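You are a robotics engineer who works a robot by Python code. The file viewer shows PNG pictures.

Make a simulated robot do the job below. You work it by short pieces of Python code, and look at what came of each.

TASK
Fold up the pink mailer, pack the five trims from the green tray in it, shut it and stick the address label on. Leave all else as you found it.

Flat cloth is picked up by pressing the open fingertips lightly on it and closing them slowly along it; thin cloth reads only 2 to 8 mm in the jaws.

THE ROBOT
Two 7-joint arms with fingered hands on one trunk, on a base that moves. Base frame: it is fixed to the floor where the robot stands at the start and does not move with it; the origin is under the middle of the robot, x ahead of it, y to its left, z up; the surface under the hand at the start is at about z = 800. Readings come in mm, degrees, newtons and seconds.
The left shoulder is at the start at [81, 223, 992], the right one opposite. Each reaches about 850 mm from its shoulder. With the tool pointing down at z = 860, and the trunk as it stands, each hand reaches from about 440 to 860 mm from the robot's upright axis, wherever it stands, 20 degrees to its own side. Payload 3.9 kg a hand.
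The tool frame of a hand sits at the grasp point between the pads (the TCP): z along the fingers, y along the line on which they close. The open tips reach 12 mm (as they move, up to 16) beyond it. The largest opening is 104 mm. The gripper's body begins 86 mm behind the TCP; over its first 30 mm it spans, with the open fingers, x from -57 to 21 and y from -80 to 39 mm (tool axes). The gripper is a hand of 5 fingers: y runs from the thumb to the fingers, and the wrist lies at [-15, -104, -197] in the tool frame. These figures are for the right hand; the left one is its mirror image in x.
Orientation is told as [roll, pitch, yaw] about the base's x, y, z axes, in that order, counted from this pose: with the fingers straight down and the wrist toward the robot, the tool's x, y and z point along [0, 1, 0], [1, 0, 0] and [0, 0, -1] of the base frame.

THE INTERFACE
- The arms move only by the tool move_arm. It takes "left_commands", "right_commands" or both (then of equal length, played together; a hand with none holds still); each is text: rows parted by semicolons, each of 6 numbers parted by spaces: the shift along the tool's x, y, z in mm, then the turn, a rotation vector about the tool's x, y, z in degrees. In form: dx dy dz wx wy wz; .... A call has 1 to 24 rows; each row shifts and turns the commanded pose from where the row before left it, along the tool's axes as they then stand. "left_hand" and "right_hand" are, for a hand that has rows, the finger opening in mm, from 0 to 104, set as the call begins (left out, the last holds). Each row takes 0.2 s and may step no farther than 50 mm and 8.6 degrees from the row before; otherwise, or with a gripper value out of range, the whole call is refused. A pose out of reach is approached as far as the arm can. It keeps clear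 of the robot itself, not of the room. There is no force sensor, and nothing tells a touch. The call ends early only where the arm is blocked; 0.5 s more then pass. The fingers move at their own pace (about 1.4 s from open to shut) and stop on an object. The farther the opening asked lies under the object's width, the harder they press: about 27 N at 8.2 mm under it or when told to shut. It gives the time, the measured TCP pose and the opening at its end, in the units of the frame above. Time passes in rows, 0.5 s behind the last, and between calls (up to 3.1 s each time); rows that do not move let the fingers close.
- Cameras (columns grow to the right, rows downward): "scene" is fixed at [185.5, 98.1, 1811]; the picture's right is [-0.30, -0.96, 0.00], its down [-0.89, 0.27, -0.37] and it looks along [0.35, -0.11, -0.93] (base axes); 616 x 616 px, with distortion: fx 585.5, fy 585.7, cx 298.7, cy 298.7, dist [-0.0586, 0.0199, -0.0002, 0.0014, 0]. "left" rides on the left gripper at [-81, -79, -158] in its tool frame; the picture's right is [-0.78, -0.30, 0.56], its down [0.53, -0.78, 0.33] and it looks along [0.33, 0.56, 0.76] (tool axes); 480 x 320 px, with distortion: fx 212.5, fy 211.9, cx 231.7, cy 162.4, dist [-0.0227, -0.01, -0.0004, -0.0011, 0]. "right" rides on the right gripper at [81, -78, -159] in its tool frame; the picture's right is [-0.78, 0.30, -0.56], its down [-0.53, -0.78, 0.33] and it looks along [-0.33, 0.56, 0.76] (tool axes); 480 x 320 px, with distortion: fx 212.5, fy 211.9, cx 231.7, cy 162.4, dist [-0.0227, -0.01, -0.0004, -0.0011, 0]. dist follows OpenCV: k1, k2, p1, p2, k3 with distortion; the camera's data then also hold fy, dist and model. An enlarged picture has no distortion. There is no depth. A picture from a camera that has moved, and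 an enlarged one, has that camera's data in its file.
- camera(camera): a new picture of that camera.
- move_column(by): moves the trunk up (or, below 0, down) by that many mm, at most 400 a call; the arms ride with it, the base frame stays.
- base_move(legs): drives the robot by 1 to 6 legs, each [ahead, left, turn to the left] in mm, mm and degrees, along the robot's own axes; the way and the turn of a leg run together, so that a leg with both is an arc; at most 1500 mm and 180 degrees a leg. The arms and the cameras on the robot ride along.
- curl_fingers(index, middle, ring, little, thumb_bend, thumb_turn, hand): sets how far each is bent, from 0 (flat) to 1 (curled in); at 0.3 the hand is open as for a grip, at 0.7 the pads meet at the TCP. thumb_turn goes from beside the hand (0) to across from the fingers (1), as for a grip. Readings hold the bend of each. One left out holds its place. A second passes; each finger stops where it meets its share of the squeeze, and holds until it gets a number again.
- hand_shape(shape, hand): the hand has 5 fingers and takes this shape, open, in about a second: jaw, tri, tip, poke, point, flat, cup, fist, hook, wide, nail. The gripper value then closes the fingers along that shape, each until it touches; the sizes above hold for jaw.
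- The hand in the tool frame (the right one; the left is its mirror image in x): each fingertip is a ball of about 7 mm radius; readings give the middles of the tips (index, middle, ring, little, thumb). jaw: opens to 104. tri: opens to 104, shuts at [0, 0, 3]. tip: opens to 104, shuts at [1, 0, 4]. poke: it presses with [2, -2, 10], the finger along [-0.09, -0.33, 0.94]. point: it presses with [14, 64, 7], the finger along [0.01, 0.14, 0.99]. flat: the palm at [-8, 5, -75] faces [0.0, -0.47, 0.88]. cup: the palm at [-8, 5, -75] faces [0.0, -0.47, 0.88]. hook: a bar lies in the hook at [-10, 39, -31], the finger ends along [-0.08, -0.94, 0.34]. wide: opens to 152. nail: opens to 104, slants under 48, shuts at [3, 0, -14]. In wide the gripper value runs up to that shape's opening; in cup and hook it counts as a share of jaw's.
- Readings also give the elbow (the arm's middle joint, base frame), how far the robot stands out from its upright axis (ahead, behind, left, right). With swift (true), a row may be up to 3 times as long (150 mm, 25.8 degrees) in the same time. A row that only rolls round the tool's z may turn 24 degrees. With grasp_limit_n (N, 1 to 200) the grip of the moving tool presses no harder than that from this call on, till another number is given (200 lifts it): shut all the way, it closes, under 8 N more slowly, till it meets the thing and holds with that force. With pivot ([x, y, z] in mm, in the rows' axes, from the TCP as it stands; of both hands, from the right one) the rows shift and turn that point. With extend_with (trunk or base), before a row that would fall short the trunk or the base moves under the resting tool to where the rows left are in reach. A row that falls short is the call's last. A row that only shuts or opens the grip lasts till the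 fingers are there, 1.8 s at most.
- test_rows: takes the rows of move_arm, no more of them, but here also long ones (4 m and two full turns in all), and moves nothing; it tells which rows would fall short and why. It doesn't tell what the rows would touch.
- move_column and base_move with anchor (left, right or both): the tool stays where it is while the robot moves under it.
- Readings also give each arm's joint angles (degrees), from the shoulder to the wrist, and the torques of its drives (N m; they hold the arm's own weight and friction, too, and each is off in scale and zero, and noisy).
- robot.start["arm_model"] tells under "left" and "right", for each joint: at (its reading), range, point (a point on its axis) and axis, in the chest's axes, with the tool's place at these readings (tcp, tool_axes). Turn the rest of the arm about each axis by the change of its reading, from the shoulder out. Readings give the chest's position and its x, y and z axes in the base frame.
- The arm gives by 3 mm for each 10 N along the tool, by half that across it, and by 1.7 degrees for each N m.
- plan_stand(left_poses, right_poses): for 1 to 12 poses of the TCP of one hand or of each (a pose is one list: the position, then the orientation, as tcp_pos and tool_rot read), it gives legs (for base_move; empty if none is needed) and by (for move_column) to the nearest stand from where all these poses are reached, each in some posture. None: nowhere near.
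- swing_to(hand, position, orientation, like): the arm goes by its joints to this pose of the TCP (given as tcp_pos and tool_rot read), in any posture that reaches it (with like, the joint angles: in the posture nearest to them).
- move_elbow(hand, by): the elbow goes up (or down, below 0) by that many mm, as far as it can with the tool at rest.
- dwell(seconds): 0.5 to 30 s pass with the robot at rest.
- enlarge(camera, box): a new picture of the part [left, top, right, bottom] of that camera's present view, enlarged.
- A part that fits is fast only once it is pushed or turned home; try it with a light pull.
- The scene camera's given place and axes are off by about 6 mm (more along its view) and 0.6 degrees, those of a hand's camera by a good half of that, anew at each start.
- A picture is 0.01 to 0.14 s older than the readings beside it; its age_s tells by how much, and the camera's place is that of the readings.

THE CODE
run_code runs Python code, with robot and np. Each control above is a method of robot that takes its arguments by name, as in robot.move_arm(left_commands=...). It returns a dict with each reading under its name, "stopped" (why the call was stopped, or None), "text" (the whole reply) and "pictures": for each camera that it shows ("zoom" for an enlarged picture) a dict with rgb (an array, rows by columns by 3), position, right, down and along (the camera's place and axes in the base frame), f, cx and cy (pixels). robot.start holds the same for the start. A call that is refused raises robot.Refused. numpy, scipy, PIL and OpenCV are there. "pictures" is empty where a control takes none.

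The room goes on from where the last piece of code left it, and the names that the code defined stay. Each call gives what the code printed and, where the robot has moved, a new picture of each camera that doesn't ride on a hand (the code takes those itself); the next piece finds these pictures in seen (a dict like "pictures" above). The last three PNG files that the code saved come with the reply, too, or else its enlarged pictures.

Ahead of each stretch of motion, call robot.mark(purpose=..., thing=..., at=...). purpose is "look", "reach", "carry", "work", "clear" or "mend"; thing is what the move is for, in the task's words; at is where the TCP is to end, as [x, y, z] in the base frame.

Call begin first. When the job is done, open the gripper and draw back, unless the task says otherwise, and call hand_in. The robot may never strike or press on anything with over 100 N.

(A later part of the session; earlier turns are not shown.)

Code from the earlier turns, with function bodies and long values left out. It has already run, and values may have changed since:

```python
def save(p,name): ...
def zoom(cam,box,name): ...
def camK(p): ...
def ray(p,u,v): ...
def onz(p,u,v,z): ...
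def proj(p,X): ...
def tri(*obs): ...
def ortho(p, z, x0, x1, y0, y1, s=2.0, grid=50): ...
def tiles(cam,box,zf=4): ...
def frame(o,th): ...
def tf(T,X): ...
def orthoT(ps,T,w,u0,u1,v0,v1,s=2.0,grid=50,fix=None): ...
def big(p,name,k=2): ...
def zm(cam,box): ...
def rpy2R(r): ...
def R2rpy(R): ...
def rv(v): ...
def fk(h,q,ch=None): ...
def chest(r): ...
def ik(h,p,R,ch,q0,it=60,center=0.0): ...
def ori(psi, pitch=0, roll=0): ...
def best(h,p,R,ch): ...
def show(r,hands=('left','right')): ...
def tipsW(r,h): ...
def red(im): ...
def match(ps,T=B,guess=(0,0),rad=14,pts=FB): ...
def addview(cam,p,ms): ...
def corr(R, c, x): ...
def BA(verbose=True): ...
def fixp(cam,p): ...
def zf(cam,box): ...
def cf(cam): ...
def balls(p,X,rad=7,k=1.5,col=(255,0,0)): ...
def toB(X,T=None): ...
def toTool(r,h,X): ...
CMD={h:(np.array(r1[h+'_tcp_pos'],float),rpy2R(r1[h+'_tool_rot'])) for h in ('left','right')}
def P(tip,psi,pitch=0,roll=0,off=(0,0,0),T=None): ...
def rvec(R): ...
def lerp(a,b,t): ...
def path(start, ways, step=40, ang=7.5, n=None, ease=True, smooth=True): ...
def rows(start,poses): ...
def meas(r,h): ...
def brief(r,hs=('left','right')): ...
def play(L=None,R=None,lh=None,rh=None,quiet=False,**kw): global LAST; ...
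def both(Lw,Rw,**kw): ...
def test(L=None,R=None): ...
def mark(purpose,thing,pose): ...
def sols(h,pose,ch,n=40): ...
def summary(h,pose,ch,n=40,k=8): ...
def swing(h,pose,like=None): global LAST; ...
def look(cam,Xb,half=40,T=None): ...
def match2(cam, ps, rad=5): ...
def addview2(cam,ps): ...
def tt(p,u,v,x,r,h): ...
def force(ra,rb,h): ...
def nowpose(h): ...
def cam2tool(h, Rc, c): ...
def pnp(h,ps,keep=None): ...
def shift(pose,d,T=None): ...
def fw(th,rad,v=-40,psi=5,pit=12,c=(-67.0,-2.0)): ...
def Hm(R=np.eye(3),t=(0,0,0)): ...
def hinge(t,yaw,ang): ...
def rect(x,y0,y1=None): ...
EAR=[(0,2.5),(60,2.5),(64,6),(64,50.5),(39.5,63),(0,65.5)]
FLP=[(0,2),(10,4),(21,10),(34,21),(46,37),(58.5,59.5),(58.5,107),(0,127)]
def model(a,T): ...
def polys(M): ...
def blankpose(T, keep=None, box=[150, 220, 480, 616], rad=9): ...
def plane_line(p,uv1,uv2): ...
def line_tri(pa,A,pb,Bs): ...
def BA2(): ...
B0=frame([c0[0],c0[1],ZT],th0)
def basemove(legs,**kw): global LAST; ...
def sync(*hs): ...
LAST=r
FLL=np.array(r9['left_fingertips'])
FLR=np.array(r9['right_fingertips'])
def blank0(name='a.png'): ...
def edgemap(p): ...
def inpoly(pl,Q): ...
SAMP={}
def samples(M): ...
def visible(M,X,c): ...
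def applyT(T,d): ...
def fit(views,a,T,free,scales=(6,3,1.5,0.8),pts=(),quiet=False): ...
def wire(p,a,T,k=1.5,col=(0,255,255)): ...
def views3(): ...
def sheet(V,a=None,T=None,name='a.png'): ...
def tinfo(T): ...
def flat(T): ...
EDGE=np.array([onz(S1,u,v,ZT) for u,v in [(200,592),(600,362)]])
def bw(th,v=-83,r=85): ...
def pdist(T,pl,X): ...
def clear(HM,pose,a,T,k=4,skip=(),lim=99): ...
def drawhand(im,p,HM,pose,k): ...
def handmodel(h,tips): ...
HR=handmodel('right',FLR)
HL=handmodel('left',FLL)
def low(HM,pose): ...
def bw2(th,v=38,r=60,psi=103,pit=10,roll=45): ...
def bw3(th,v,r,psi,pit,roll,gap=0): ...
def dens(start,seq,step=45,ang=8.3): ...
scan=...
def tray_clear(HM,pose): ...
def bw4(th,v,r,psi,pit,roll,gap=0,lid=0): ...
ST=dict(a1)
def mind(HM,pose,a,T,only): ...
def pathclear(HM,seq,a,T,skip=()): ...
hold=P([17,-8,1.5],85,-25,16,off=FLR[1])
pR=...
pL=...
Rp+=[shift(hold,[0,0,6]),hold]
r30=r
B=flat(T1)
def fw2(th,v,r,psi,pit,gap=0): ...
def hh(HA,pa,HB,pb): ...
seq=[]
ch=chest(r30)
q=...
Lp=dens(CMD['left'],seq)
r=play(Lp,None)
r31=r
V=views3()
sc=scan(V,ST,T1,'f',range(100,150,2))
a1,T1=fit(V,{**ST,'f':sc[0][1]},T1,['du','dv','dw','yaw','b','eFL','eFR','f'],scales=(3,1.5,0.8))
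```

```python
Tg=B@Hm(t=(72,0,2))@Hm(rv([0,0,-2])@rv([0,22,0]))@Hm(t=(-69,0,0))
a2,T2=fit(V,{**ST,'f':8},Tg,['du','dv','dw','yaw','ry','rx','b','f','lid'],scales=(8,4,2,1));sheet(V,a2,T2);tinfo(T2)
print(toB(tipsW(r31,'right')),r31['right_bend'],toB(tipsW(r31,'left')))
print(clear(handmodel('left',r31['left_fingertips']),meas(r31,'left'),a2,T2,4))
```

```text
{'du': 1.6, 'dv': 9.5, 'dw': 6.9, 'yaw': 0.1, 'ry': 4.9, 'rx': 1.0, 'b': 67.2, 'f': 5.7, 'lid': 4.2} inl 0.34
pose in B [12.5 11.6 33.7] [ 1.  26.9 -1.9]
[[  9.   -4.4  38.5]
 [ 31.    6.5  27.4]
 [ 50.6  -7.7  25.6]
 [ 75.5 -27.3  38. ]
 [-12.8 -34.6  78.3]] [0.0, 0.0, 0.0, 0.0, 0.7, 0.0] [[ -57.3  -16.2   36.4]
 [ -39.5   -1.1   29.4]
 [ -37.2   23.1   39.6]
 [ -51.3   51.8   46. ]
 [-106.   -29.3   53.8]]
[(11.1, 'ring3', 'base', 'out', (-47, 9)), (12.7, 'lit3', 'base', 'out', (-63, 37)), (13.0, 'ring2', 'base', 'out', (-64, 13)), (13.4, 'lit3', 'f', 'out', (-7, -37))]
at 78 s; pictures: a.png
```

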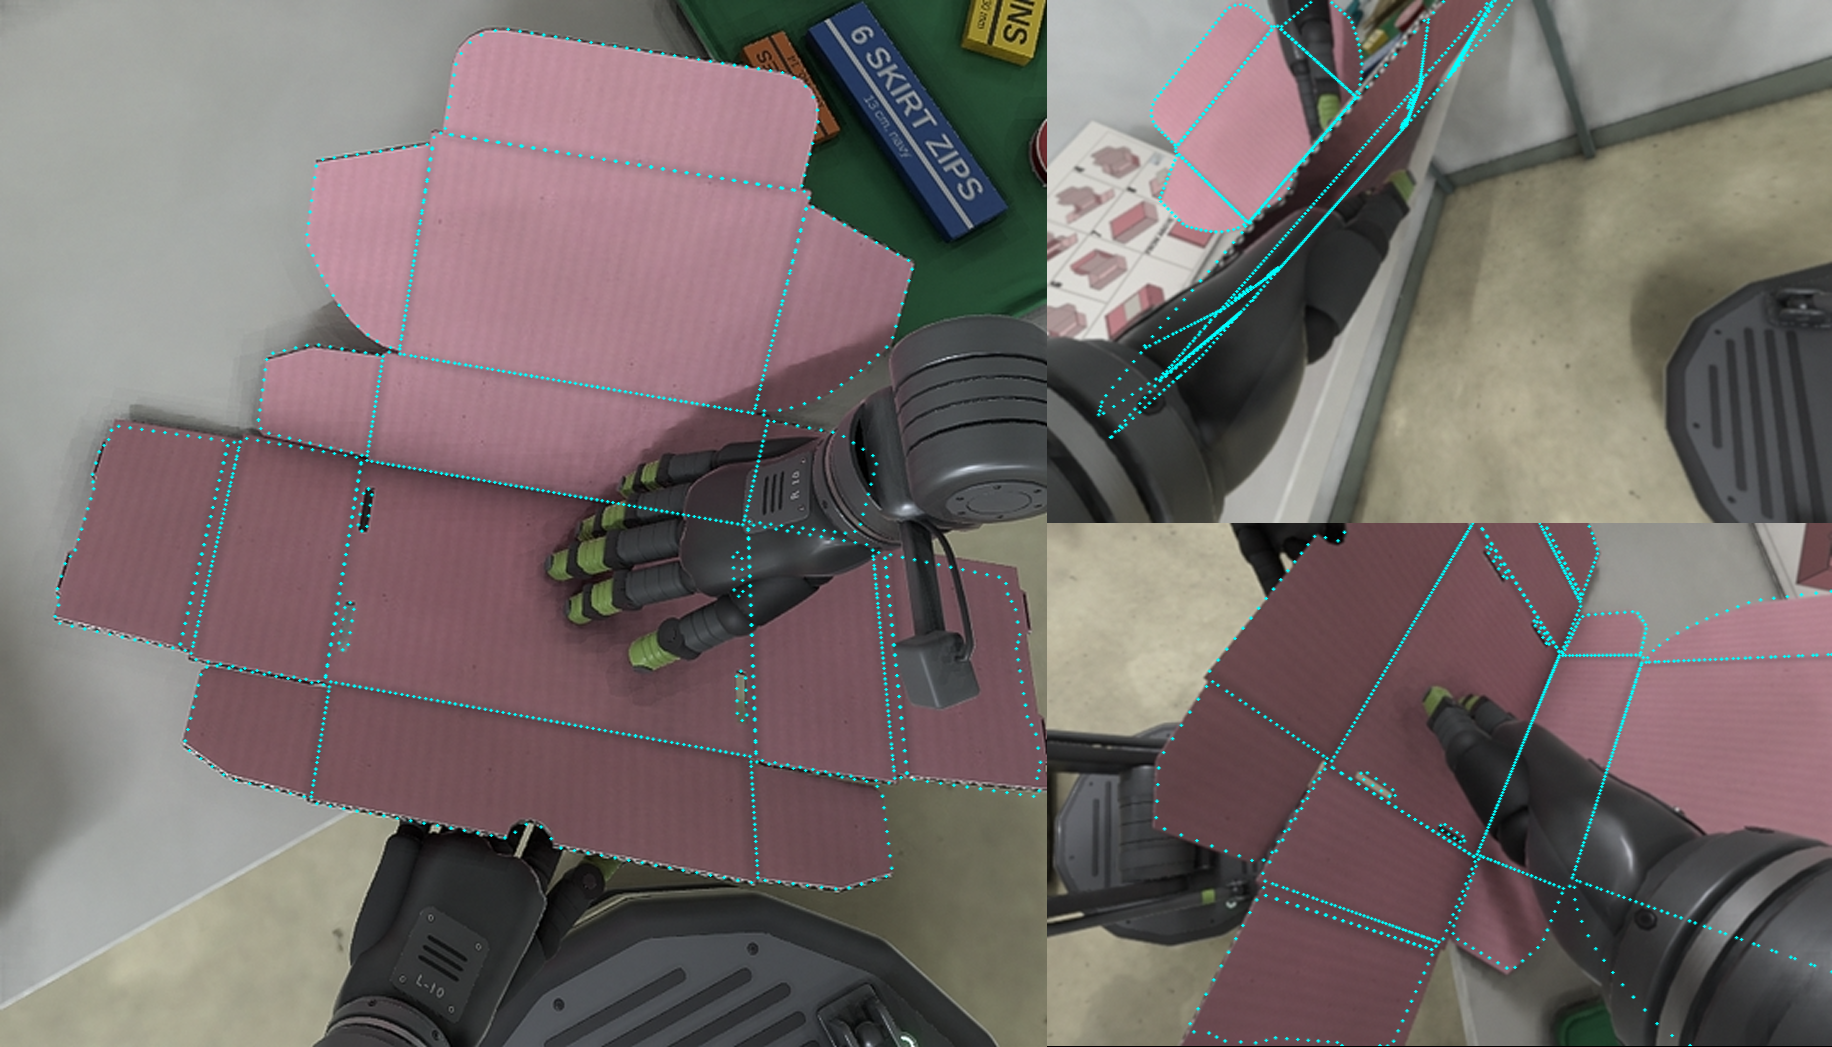

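```python
pL=[P([-70,2,27],-24,16,off=FLL[1]),P([-100,6,8],-27,26,off=FLL[1]),P([-120,20,-15],-29,31,off=FLL[1])]
Lp=path(CMD['left'],pL,step=16);mark('mend','front wall of the pink mailer',pL[-1])
def tabclear(HM,pose):
    X=toB(HM[0]@pose[1].T+pose[0],B0);e=toB(EDGE,B0);ue=np.interp(X[:,1],e[::-1,1],e[::-1,0])
    dx=np.maximum(ue-X[:,0],0);dz=np.maximum(X[:,2],0);d=np.where((dx==0)&(dz==0),np.maximum(X[:,2],ue-X[:,0]),np.hypot(dx,dz))-HM[1];i=d.argmin();return round(float(d[i]),1),HM[2][i]
print([tabclear(HL,p_) for p_ in Lp])
r=play(Lp,None);r32=r;brief(r,['right'])
V=views3();a1,T1=fit(V,{**ST,'f':3,'b':70},B@Hm(rv([0,0,-2]),(2,10,2.5)),['du','dv','dw','yaw','b','lid','f'],scales=(8,4,2,1));sheet(V,a1,T1);tinfo(T1)
```

```text
[(27.8, 'mid3'), (25.7, 'ring3'), (24.0, 'ring3'), (21.0, 'lit3'), (19.8, 'lit3'), (22.1, 'lit3'), (24.6, 'lit3'), (27.1, 'lit3'), (28.1, 'lit3')]
t 81.0 stopped None
  left tcpB [-194.2   49.3  -86.6] err [ 1.3 -1.   0.2] [-0.  -0.1  0. ] gap 0.0 idx [-139.6    6.3  -18.5] mid [-118.6   18.2  -21.1] thb [-192.7    1.   -16.6] 
    q [29.2, 72.5, -73.6, 125.6, 42.7, 4.2, 0.0] tq [5.49, 7.91, 5.24, 3.68, 0.12, 1.28, -0.07]
t 81.0 stopped None
  right tcpB [   6.7 -109.3   35.5] err [0.4 2.9 5. ] [ 1.6 -0.9  0.3] gap 0.3 idx [ -1.  -10.5  22.8] mid [ 17.5 -10.3   7.2] thb [-20.4 -37.5  66.8] 
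    q [91.9, 44.5, -90.1, 108.7, 98.4, -71.0, 10.9] tq [12.55, 0.47, 4.04, -0.54, -0.74, -0.06, 0.23]
{'du': -5.1, 'dv': -15.2, 'dw': 0.2, 'yaw': 1.0, 'b': 63.6, 'lid': 4.0, 'f': 3.4} inl 0.35
pose in B [-3.6 -5.   2.7] [ 0.  0. -1.]
at 81 s; pictures: scene, a.png
```

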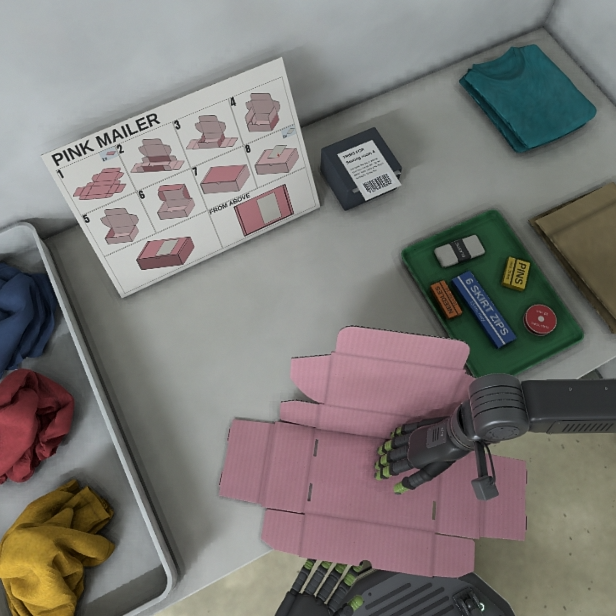

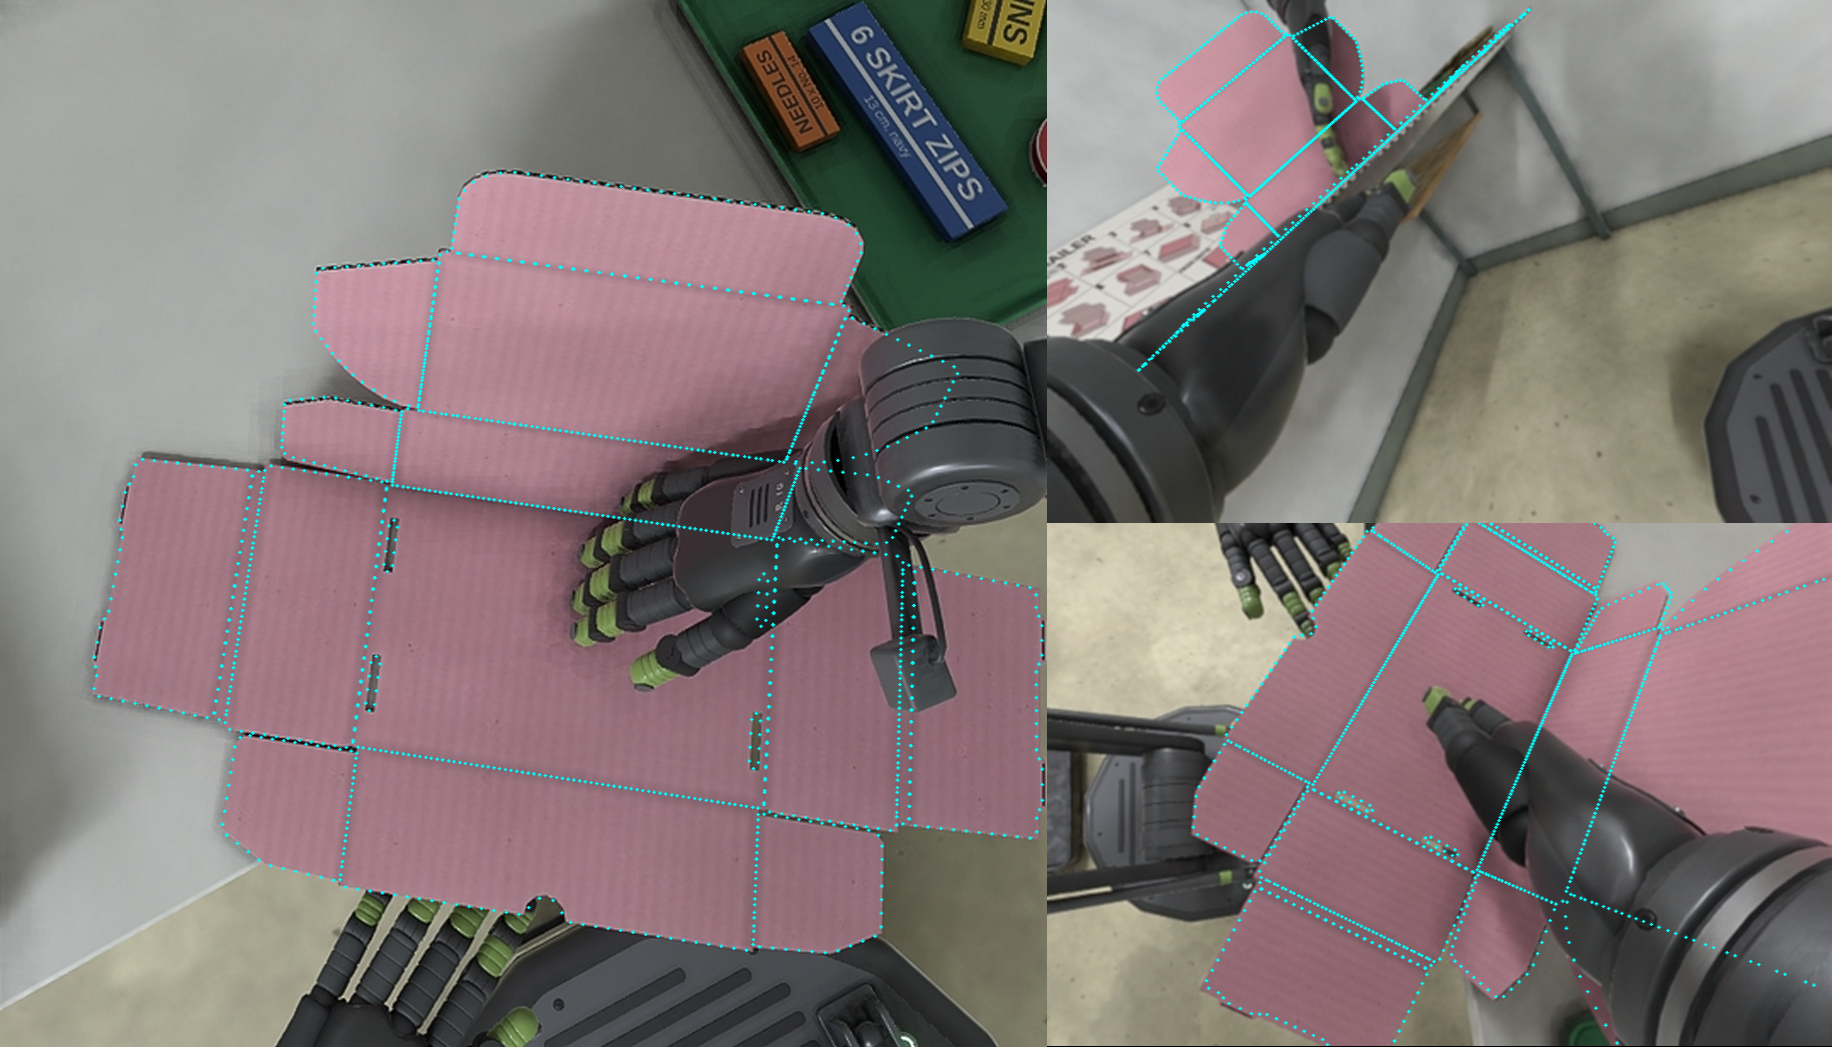

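```python
B=flat(T1);ST.update(b=64,lid=4,f=3);print(toB(EDGE))
hold1=P([-35,48,0],85,-35,12,off=FLR[1])
pR=[shift(CMD['right'],[0,0,20]),shift(hold1,[0,0,20])]
Rp=path(CMD['right'],pR,step=22)+[shift(hold1,[0,0,9]),shift(hold1,[0,0,3]),hold1]
l0=fw2(3,42,55,-30,31,3)[0];Lp=path(CMD['left'],[l0],n=len(Rp))
print(tabclear(HL,l0),toB(hold1[0]+FLR@hold1[1].T),[mind(HR,hold1,{**ST,'f':f},B,('f','eFR','b','lid','tuck')) for f in (50,65,75)])
mark('reach','base of the pink mailer',hold1)
r=play(Lp,Rp);r33=r
seq=[fw2(*a_)[0] for a_ in [(6,42,55,-30,31),(14,42,55,-29,30),(26,42,55,-28,29),(38,42,55,-28,28)]]
print([tabclear(HL,p_) for p_ in seq])
mark('work','front wall of the pink mailer',seq[-1])
r=play(dens(CMD['left'],seq),None);r34=r;print(force(r33,r,'right'),force(r33,r,'left'));brief(r,['right'])
V=views3();a1,T1=fit(V,{**ST,'f':32},T1,['du','dv','dw','yaw','ry','b','lid','f'],scales=(8,4,2,1));sheet(V,a1,T1);tinfo(T1)
```

```text
[[-210.5  251.     0. ]
 [ 255.9 -385.5    0. ]]
(21.4, 'lit3') [[-56.1  44.8  14.7]
 [-35.   48.    0. ]
 [-12.3  42.1   4.2]
 [ 13.1  28.3  22. ]
 [-76.7  26.6  60.6]] [(11.3, 'idx3', 'f'), (10.1, 'idx3', 'f'), (0.1, 'th3', 'f')]
t 83.3 stopped None
  left tcpB [-198.3   72.6  -79. ] err [ 1.2 -1.  -0.7] [-0.2  0.2  0.2] gap 0.0 idx [-144.    29.1  -10.8] mid [-122.9   40.7  -13.6] thb [-197.2   24.6   -8.8] 
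    q [50.1, 76.7, -94.0, 124.0, 31.7, 10.8, 15.0] tq [6.79, 7.62, 5.32, 3.97, 0.14, 1.34, -0.11]
  right tcpB [-44.5 -49.4  50.8] err [0.6 0.4 4.7] [ 1.2 -0.8 -0.2] gap 0.3 idx [-54.2  45.2  20.1] mid [-35.3  49.2   7.3] thb [-75.4  25.7  67.2] 
    q [97.4, 25.8, -92.8, 103.0, 98.7, -78.9, 25.0] tq [12.57, -0.88, 3.97, 0.02, -0.46, 0.62, 0.13]
[(21.4, 'lit3'), (22.2, 'lit3'), (24.7, 'lit3'), (28.5, 'lit3')]
t 84.7 stopped None
  left tcpB [-196.8   75.1  -40. ] err [-0.3  2.5 -1. ] [-0.   0.7  0.4] gap 0.0 idx [-137.2   32.3   23.9] mid [-116.7   44.8   20.3] thb [-190.    25.6   28.8] 
    q [59.5, 80.6, -97.1, 132.1, 32.8, 1.4, 20.1] tq [8.17, 4.59, 6.65, 4.66, -0.09, 2.46, -0.18]
[-0.6  2.2 -2.4] [-9.9  3.7  0.9]
t 84.7 stopped None
  right tcpB [-44.3 -48.8  50.5] err [0.7 0.9 4.4] [ 1.3 -0.9  0.1] gap 0.3 idx [-54.4  45.8  20. ] mid [-32.4  53.7   8. ] thb [-75.6  26.1  67. ] 
    q [97.3, 25.9, -92.8, 103.0, 98.7, -78.9, 24.8] tq [13.6, -0.55, 3.77, 0.26, -0.28, 0.13, 0.15]
{'du': 2.9, 'dv': 8.3, 'dw': 0.6, 'yaw': -1.7, 'ry': 0.3, 'b': 63.1, 'lid': 4.1, 'f': 32.4} inl 0.37
pose in B [2.9 8.3 3.2] [ 0.   0.3 -1.7]
at 85 s; pictures: scene, a.png
```

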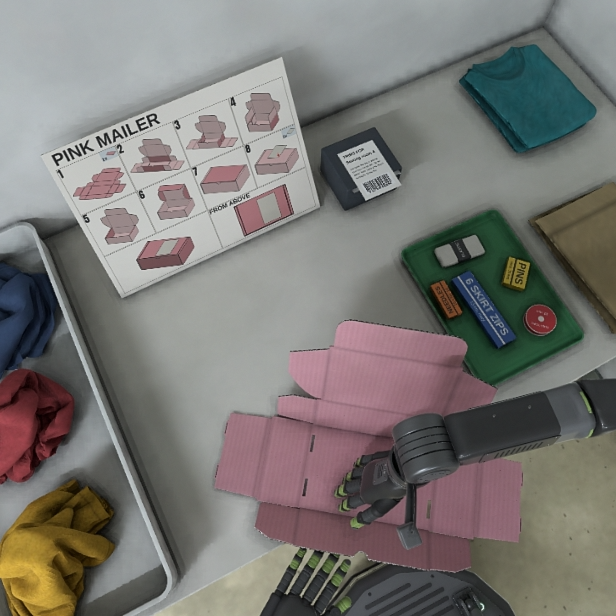

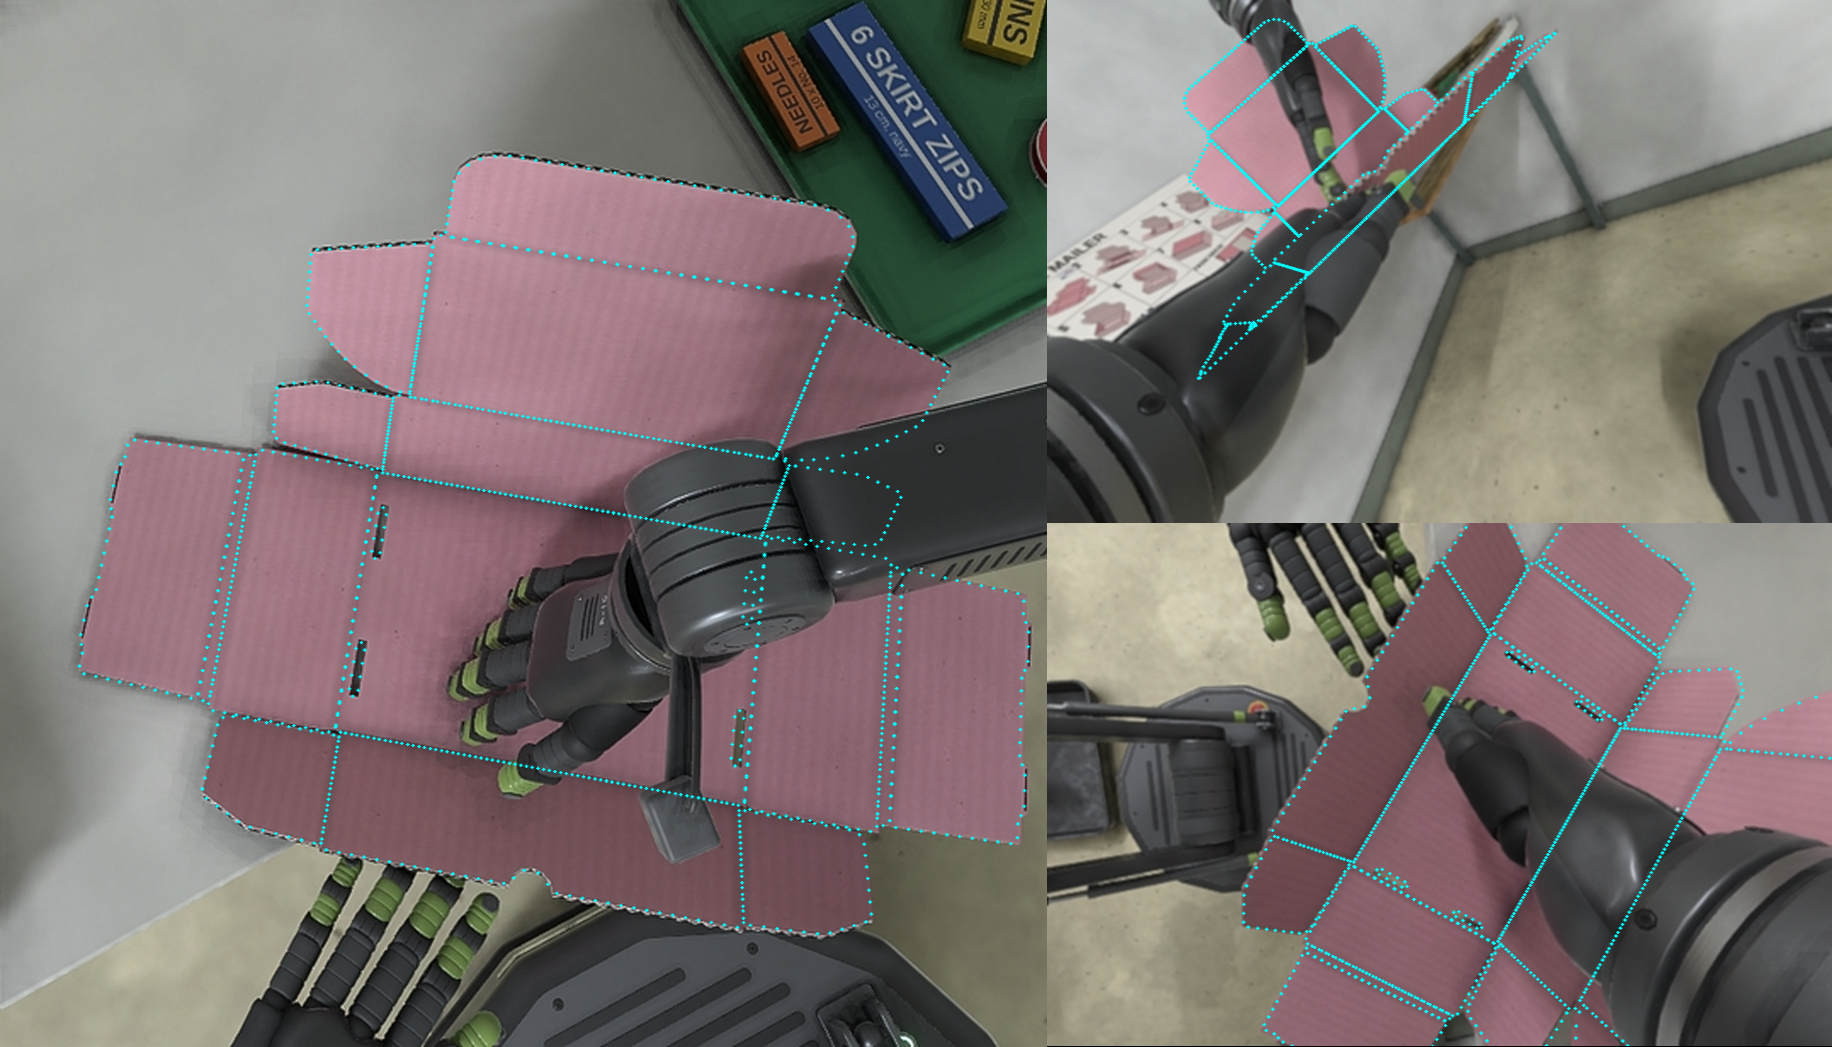

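```python
import inspect
B=flat(T1)
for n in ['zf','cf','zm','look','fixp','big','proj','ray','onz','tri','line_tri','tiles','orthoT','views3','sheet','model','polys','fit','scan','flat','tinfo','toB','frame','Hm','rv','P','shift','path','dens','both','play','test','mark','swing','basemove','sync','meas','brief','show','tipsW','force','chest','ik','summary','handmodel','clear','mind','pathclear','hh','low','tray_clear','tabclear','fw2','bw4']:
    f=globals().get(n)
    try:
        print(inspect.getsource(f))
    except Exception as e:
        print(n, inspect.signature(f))
print(a1); print(tinfo(T1))
```

```text
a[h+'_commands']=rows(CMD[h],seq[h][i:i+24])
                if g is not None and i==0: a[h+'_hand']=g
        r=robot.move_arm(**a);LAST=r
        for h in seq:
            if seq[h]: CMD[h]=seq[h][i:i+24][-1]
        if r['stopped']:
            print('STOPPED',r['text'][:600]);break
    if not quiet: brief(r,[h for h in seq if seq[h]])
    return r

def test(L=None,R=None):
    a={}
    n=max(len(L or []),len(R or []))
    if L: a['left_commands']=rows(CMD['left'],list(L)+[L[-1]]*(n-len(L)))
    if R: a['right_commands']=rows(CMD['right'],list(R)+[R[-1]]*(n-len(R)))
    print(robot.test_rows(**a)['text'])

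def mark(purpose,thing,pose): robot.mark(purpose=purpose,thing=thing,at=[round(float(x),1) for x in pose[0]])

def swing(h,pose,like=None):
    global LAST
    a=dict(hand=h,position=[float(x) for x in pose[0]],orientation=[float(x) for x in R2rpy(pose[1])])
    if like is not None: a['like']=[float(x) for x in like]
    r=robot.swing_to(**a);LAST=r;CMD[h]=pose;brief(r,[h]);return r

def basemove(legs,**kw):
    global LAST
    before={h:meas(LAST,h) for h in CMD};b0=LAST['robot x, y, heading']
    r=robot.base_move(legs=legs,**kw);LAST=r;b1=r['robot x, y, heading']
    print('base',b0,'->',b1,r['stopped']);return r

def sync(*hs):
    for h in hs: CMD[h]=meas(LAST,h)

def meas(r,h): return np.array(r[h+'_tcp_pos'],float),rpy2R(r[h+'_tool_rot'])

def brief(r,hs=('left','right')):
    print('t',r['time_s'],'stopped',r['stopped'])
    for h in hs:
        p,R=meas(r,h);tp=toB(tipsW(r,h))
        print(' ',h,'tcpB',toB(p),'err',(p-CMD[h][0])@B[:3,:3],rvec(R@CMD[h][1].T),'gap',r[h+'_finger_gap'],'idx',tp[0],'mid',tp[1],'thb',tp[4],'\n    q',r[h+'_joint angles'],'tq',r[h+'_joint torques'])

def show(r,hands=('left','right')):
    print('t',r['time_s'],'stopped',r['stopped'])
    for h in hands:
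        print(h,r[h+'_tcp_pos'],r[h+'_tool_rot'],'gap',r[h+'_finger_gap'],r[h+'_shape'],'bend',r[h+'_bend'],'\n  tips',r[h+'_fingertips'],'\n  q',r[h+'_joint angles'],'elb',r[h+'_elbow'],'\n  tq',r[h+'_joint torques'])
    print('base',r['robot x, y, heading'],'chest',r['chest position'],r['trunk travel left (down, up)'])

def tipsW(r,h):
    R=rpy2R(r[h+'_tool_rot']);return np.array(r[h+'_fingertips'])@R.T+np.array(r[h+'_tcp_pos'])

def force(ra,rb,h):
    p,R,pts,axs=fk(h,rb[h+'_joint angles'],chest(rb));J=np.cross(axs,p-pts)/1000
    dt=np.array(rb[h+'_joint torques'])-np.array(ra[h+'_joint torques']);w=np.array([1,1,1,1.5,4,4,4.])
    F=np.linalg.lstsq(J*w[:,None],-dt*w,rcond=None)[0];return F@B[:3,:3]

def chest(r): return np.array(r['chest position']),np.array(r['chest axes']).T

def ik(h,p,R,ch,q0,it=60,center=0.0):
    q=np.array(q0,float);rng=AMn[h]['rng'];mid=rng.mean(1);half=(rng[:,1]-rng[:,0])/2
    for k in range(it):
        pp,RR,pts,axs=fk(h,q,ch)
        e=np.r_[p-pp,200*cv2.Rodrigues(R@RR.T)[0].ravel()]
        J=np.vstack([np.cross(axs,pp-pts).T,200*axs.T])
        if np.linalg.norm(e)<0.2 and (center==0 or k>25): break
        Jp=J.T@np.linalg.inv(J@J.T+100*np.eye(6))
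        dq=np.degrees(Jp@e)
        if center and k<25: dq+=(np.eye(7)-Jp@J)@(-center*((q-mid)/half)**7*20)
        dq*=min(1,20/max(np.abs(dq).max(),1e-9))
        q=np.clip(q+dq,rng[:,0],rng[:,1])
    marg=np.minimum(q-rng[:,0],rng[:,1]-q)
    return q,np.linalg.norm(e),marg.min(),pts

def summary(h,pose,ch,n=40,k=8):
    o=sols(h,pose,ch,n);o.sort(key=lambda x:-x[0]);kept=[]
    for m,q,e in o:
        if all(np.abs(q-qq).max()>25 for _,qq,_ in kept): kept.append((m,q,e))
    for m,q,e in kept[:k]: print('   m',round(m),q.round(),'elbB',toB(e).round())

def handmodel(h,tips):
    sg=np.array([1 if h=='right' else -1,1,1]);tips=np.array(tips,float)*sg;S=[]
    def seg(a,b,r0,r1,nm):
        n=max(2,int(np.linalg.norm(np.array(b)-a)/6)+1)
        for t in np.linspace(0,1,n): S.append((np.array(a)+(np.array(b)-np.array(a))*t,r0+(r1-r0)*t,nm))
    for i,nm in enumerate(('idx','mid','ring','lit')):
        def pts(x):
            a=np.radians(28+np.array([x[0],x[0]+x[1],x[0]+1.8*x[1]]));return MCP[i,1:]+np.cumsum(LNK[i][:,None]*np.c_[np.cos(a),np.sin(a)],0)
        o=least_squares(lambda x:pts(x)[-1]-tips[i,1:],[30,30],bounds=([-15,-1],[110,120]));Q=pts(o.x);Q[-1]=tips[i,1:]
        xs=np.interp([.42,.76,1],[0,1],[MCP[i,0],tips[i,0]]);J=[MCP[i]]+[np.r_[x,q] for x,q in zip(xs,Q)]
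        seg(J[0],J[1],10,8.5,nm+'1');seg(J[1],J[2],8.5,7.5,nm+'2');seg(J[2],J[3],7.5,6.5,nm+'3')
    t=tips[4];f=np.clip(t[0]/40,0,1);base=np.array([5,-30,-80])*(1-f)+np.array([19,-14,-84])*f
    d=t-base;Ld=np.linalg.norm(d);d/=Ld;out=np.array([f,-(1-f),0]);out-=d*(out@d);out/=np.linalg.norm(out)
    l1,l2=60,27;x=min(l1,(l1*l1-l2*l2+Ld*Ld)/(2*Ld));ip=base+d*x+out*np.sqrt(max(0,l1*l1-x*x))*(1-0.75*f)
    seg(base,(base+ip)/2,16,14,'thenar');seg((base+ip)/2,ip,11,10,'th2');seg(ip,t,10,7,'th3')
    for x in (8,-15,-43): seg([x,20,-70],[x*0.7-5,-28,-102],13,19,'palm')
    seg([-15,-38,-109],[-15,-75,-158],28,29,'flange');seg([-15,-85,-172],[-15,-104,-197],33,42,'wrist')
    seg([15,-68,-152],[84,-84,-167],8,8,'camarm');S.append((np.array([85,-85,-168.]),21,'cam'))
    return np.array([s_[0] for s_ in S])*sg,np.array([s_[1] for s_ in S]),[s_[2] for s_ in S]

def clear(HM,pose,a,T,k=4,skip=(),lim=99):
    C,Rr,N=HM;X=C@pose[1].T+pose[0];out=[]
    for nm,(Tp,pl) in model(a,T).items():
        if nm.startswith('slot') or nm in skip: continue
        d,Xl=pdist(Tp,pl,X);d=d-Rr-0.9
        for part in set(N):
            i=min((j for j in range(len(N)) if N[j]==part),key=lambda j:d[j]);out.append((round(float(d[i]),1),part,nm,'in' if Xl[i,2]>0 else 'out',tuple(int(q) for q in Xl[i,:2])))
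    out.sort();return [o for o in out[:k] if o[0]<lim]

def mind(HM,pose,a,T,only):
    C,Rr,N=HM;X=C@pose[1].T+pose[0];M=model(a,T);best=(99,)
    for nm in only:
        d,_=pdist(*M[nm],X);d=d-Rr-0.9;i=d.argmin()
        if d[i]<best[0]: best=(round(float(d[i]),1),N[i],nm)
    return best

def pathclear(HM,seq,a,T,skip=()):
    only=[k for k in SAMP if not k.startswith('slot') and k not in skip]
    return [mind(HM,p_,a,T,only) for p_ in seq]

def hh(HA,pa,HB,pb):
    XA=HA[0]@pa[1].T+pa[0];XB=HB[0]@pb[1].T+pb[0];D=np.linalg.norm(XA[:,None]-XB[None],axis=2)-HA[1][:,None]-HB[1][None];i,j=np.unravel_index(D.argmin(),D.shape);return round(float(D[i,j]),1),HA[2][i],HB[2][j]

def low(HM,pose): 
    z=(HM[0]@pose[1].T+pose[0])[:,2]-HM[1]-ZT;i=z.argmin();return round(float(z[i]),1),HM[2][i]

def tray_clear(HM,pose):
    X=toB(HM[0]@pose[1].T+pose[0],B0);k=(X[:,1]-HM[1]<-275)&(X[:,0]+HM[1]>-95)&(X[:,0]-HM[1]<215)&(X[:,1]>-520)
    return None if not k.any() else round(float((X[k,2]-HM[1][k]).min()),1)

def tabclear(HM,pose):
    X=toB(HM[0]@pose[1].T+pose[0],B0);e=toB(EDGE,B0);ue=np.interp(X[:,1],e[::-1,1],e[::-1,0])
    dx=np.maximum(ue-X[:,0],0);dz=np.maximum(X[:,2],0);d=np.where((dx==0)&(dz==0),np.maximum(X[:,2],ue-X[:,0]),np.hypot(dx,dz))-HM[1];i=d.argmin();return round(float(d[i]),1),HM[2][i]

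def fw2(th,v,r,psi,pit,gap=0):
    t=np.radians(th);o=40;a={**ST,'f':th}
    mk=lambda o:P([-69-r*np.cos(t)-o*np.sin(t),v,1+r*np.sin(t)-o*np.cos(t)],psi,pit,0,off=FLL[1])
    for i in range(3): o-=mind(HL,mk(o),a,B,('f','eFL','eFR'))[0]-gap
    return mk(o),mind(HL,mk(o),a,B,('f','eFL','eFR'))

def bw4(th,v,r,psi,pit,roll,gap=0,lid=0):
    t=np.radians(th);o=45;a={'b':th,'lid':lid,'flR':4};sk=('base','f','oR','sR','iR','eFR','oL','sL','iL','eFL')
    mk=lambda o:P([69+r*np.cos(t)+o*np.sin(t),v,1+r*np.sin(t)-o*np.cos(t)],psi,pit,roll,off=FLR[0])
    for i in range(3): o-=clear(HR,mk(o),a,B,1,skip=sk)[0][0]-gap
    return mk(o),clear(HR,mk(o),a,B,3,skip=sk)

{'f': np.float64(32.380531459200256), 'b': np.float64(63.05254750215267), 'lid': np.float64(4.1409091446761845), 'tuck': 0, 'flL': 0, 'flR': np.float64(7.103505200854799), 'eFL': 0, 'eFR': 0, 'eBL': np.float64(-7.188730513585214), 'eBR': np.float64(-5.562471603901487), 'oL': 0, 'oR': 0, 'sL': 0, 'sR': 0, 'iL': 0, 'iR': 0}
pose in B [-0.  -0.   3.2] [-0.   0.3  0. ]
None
at 85 s; pictures: none, as the robot has not moved
```

```python
V=views3();sheet(V,None,None,'a.png')
p=cf('scene');big(p,'b.png',2)
show(LAST);brief(LAST)
print(EAR,FLP); print(FLL,FLR); print(toB(EDGE))
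```

```text
t 84.7 stopped None
left [90.2, 107.4, 761.3] [-0.6, -27.6, -52.4] gap 0.0 flat bend [0.0, 0.01, 0.03, 0.0, 0.7, 0.0] 
  tips [[-11.0, 94.0, -22.9], [9.6, 103.4, -14.1], [32.7, 94.0, -20.3], [54.9, 76.1, -37.0], [-41.4, 57.4, -47.2]] 
  q [59.5, 80.6, -97.1, 132.1, 32.8, 1.4, 20.1] elb [-181.6, 462.0, 1034.6] 
  tq [8.17, 4.59, 6.65, 4.66, -0.09, 2.46, -0.18]
right [175.7, -69.6, 851.8] [14.1, 32.6, 68.0] gap 0.3 flat bend [0.0, 0.0, 0.0, 0.0, 0.7, 0.0] 
  tips [[11.0, 96.5, -23.5], [-12.3, 108.6, -22.7], [-32.7, 97.9, -24.8], [-55.0, 75.3, -36.9], [39.8, 55.6, -46.8]] 
  q [97.3, 25.9, -92.8, 103.0, 98.7, -78.9, 24.8] elb [197.0, -379.3, 1083.3] 
  tq [13.6, -0.55, 3.77, 0.26, -0.28, 0.13, 0.15]
base [-204.0, -91.7, 8.7] chest [-194.1, -88.6, 1085.9] [-205.0, 186.0]
t 84.7 stopped None
  left tcpB [-201.6   61.   -40. ] err [-0.3  2.5 -1. ] [-0.   0.7  0.4] gap 0.0 idx [-140.7   19.9   23.9] mid [-120.6   33.    20.3] thb [-193.3   11.7   28.8] 
    q [59.5, 80.6, -97.1, 132.1, 32.8, 1.4, 20.1] tq [8.17, 4.59, 6.65, 4.66, -0.09, 2.46, -0.18]
  right tcpB [-45.5 -58.5  50.5] err [0.7 1.  4.4] [ 1.3 -0.9  0.1] gap 0.3 idx [-58.3  35.8  20. ] mid [-36.6  44.4   8. ] thb [-79.   15.5  67. ] 
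    q [97.3, 25.9, -92.8, 103.0, 98.7, -78.9, 24.8] tq [13.6, -0.55, 3.77, 0.26, -0.28, 0.13, 0.15]
[(0, 2.5), (60, 2.5), (64, 6), (64, 50.5), (39.5, 63), (0, 65.5)] [(0, 2), (10, 4), (21, 10), (34, 21), (46, 37), (58.5, 59.5), (58.5, 107), (0, 127)]
[[-10.8  93.4 -21.1]
 [ 10.2 106.2 -20. ]
 [ 32.4  97.4 -23.7]
 [ 54.1  74.1 -33.7]
 [-41.4  57.4 -47.2]] [[ 12.4  96.3 -25.1]
 [-11.  106.2 -19.7]
 [-32.7  97.9 -24.8]
 [-55.   75.3 -36.9]
 [ 40.4  56.5 -47.2]]
[[-220.4  236.5    0. ]
 [ 264.3 -386.3    0. ]]
at 85 s; pictures: a.png, b.png
```

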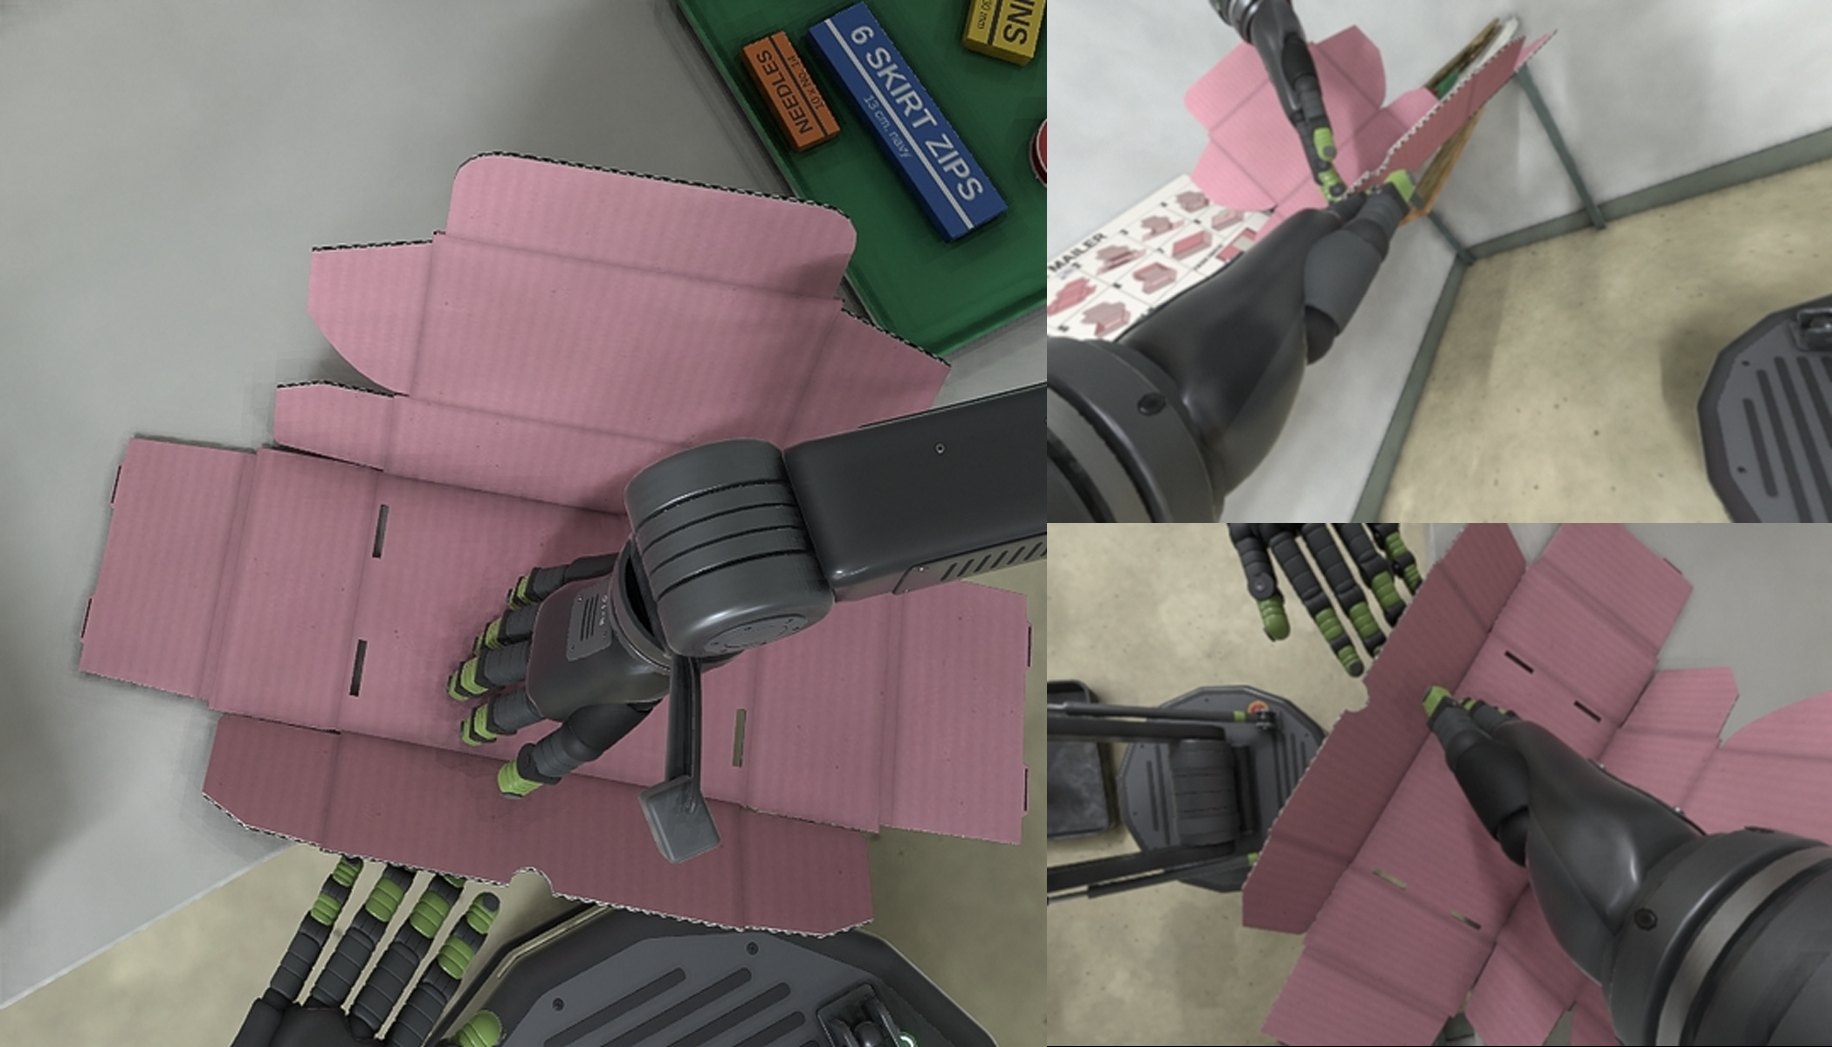

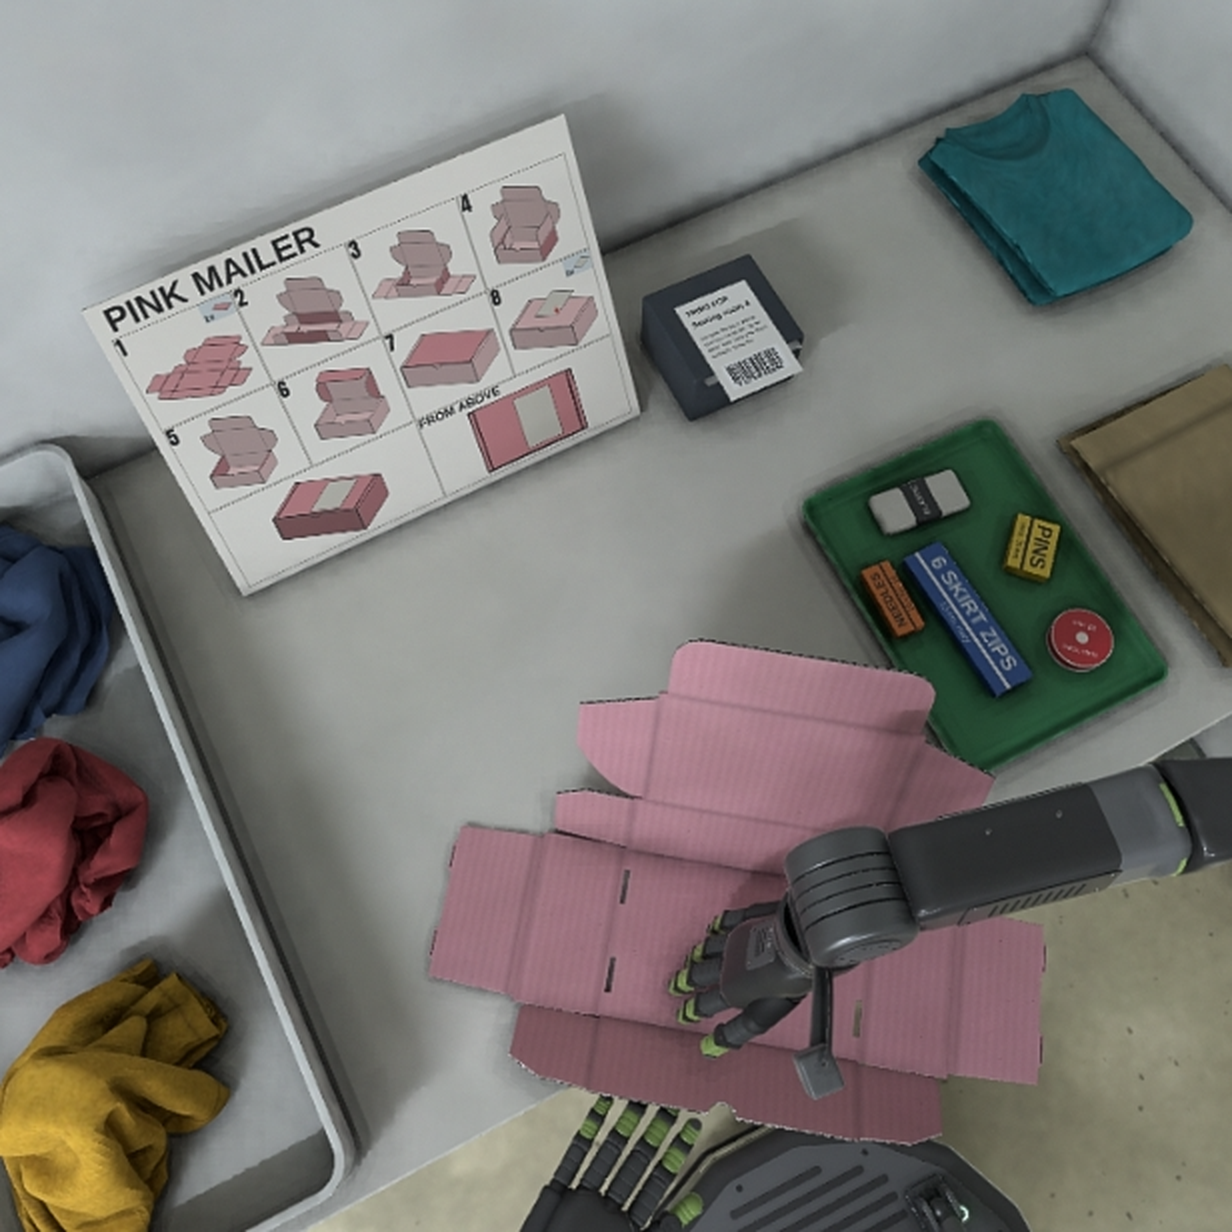

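```python
ST={**a1}
HRm=handmodel('right',LAST['right_fingertips']);pr=meas(LAST,'right')
for th in (55,60,65,70,75): print(th,mind(HRm,pr,{**ST,'f':th},B,('f','eFL','eFR')))
ch=chest(LAST);q=LAST['left_joint angles']
seq=[]
for th,psi,pit in ((44,-27,27),(51,-27,26),(58,-26,24),(66,-26,22)):
    ps,c=fw2(th,38,55,psi,pit,-3);q,e,m,pts=ik('left',*ps,ch,q)
    print(th,toB(ps[0]).round(),toB(ps[0]+ps[1]@FLL[1]).round(),c,'q',q.round(),round(e,1),round(m),'tab',tabclear(HL,ps),'hh',hh(HL,ps,HRm,pr));seq.append(ps)
print(toB(CMD['left'][0]+CMD['left'][1]@FLL[1]))
```

```text
55 (12.2, 'idx3', 'f')
60 (11.3, 'idx3', 'f')
65 (10.3, 'idx3', 'f')
70 (5.3, 'th3', 'f')
75 (-0.5, 'th3', 'f')
44 [-193.   68.  -30.] [-112.   38.   36.] (-3.0, 'ring3', 'f') q [  81.   79. -117.  132.   31.    2.   25.] 0.1 12 tab (28.7, 'lit3') hh (37.3, 'mid3', 'th3')
51 [-190.   68.  -24.] [-108.   38.   40.] (-3.0, 'ring3', 'f') q [  89.   79. -122.  132.   31.    1.   27.] 0.1 12 tab (33.0, 'lit3') hh (31.6, 'mid3', 'th3')
58 [-187.   68.  -17.] [-103.   38.   45.] (-3.0, 'ring3', 'f') q [  93.   78. -125.  134.   33.   -4.   28.] 0.1 10 tab (38.1, 'lit3') hh (25.9, 'mid3', 'th3')
66 [-183.   69.   -9.] [-96.  38.  49.] (-3.0, 'ring3', 'f') q [ 102.   76. -131.  135.   37.   -6.   28.] 0.1 9 tab (43.2, 'lit3') hh (20.1, 'mid3', 'th3')
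[-121.1   30.2   28.6]
at 85 s; pictures: none, as the robot has not moved
```

```python
r0=LAST
mark('work','front wall of the pink mailer',seq[-1])
L=path(CMD['left'],seq,step=8,ang=3)
print(len(L));r=play(L=L)
print('F left',force(r0,r,'left'),'F right',force(r0,r,'right'))
V=views3()
print(scan(V,ST,B@Hm(t=(0,0,2.5)),'f',range(40,80,2)))
fb=scan(V,ST,B@Hm(t=(0,0,2.5)),'f',range(40,80,2))[0][1]
a1,T1=fit(V,{**ST,'f':fb},B@Hm(t=(0,0,2.5)),['du','dv','dw','rx','ry','yaw','f','b','lid']);tinfo(T1)
sheet(V,a1,T1)
```

```text
6
t 86.7 stopped None
  left tcpB [-182.3   68.2   -9.5] err [ 0.3 -0.6 -0.2] [-0.   0.2 -0.3] gap 0.0 idx [-115.3   23.3   47. ] mid [-96.7  36.7  42.1] thb [-168.6   15.4   55.8] 
    q [100.9, 76.3, -130.3, 135.2, 35.7, -6.2, 28.6] tq [9.37, 0.09, 7.49, 0.91, 0.08, 1.41, 0.02]
F left [-22.2   4.2  17.5] F right [ 3.3  5.6 -2.5]
[(67, 74), (55, 76), (42, 72)]
{'du': 2.5, 'dv': -0.2, 'dw': -0.6, 'rx': 0.2, 'ry': -0.5, 'yaw': -0.7, 'f': 72.9, 'b': 62.0, 'lid': 5.3} inl 0.34
pose in B [ 2.5 -0.2  1.9] [ 0.2 -0.5 -0.7]
at 87 s; pictures: scene, a.png
```

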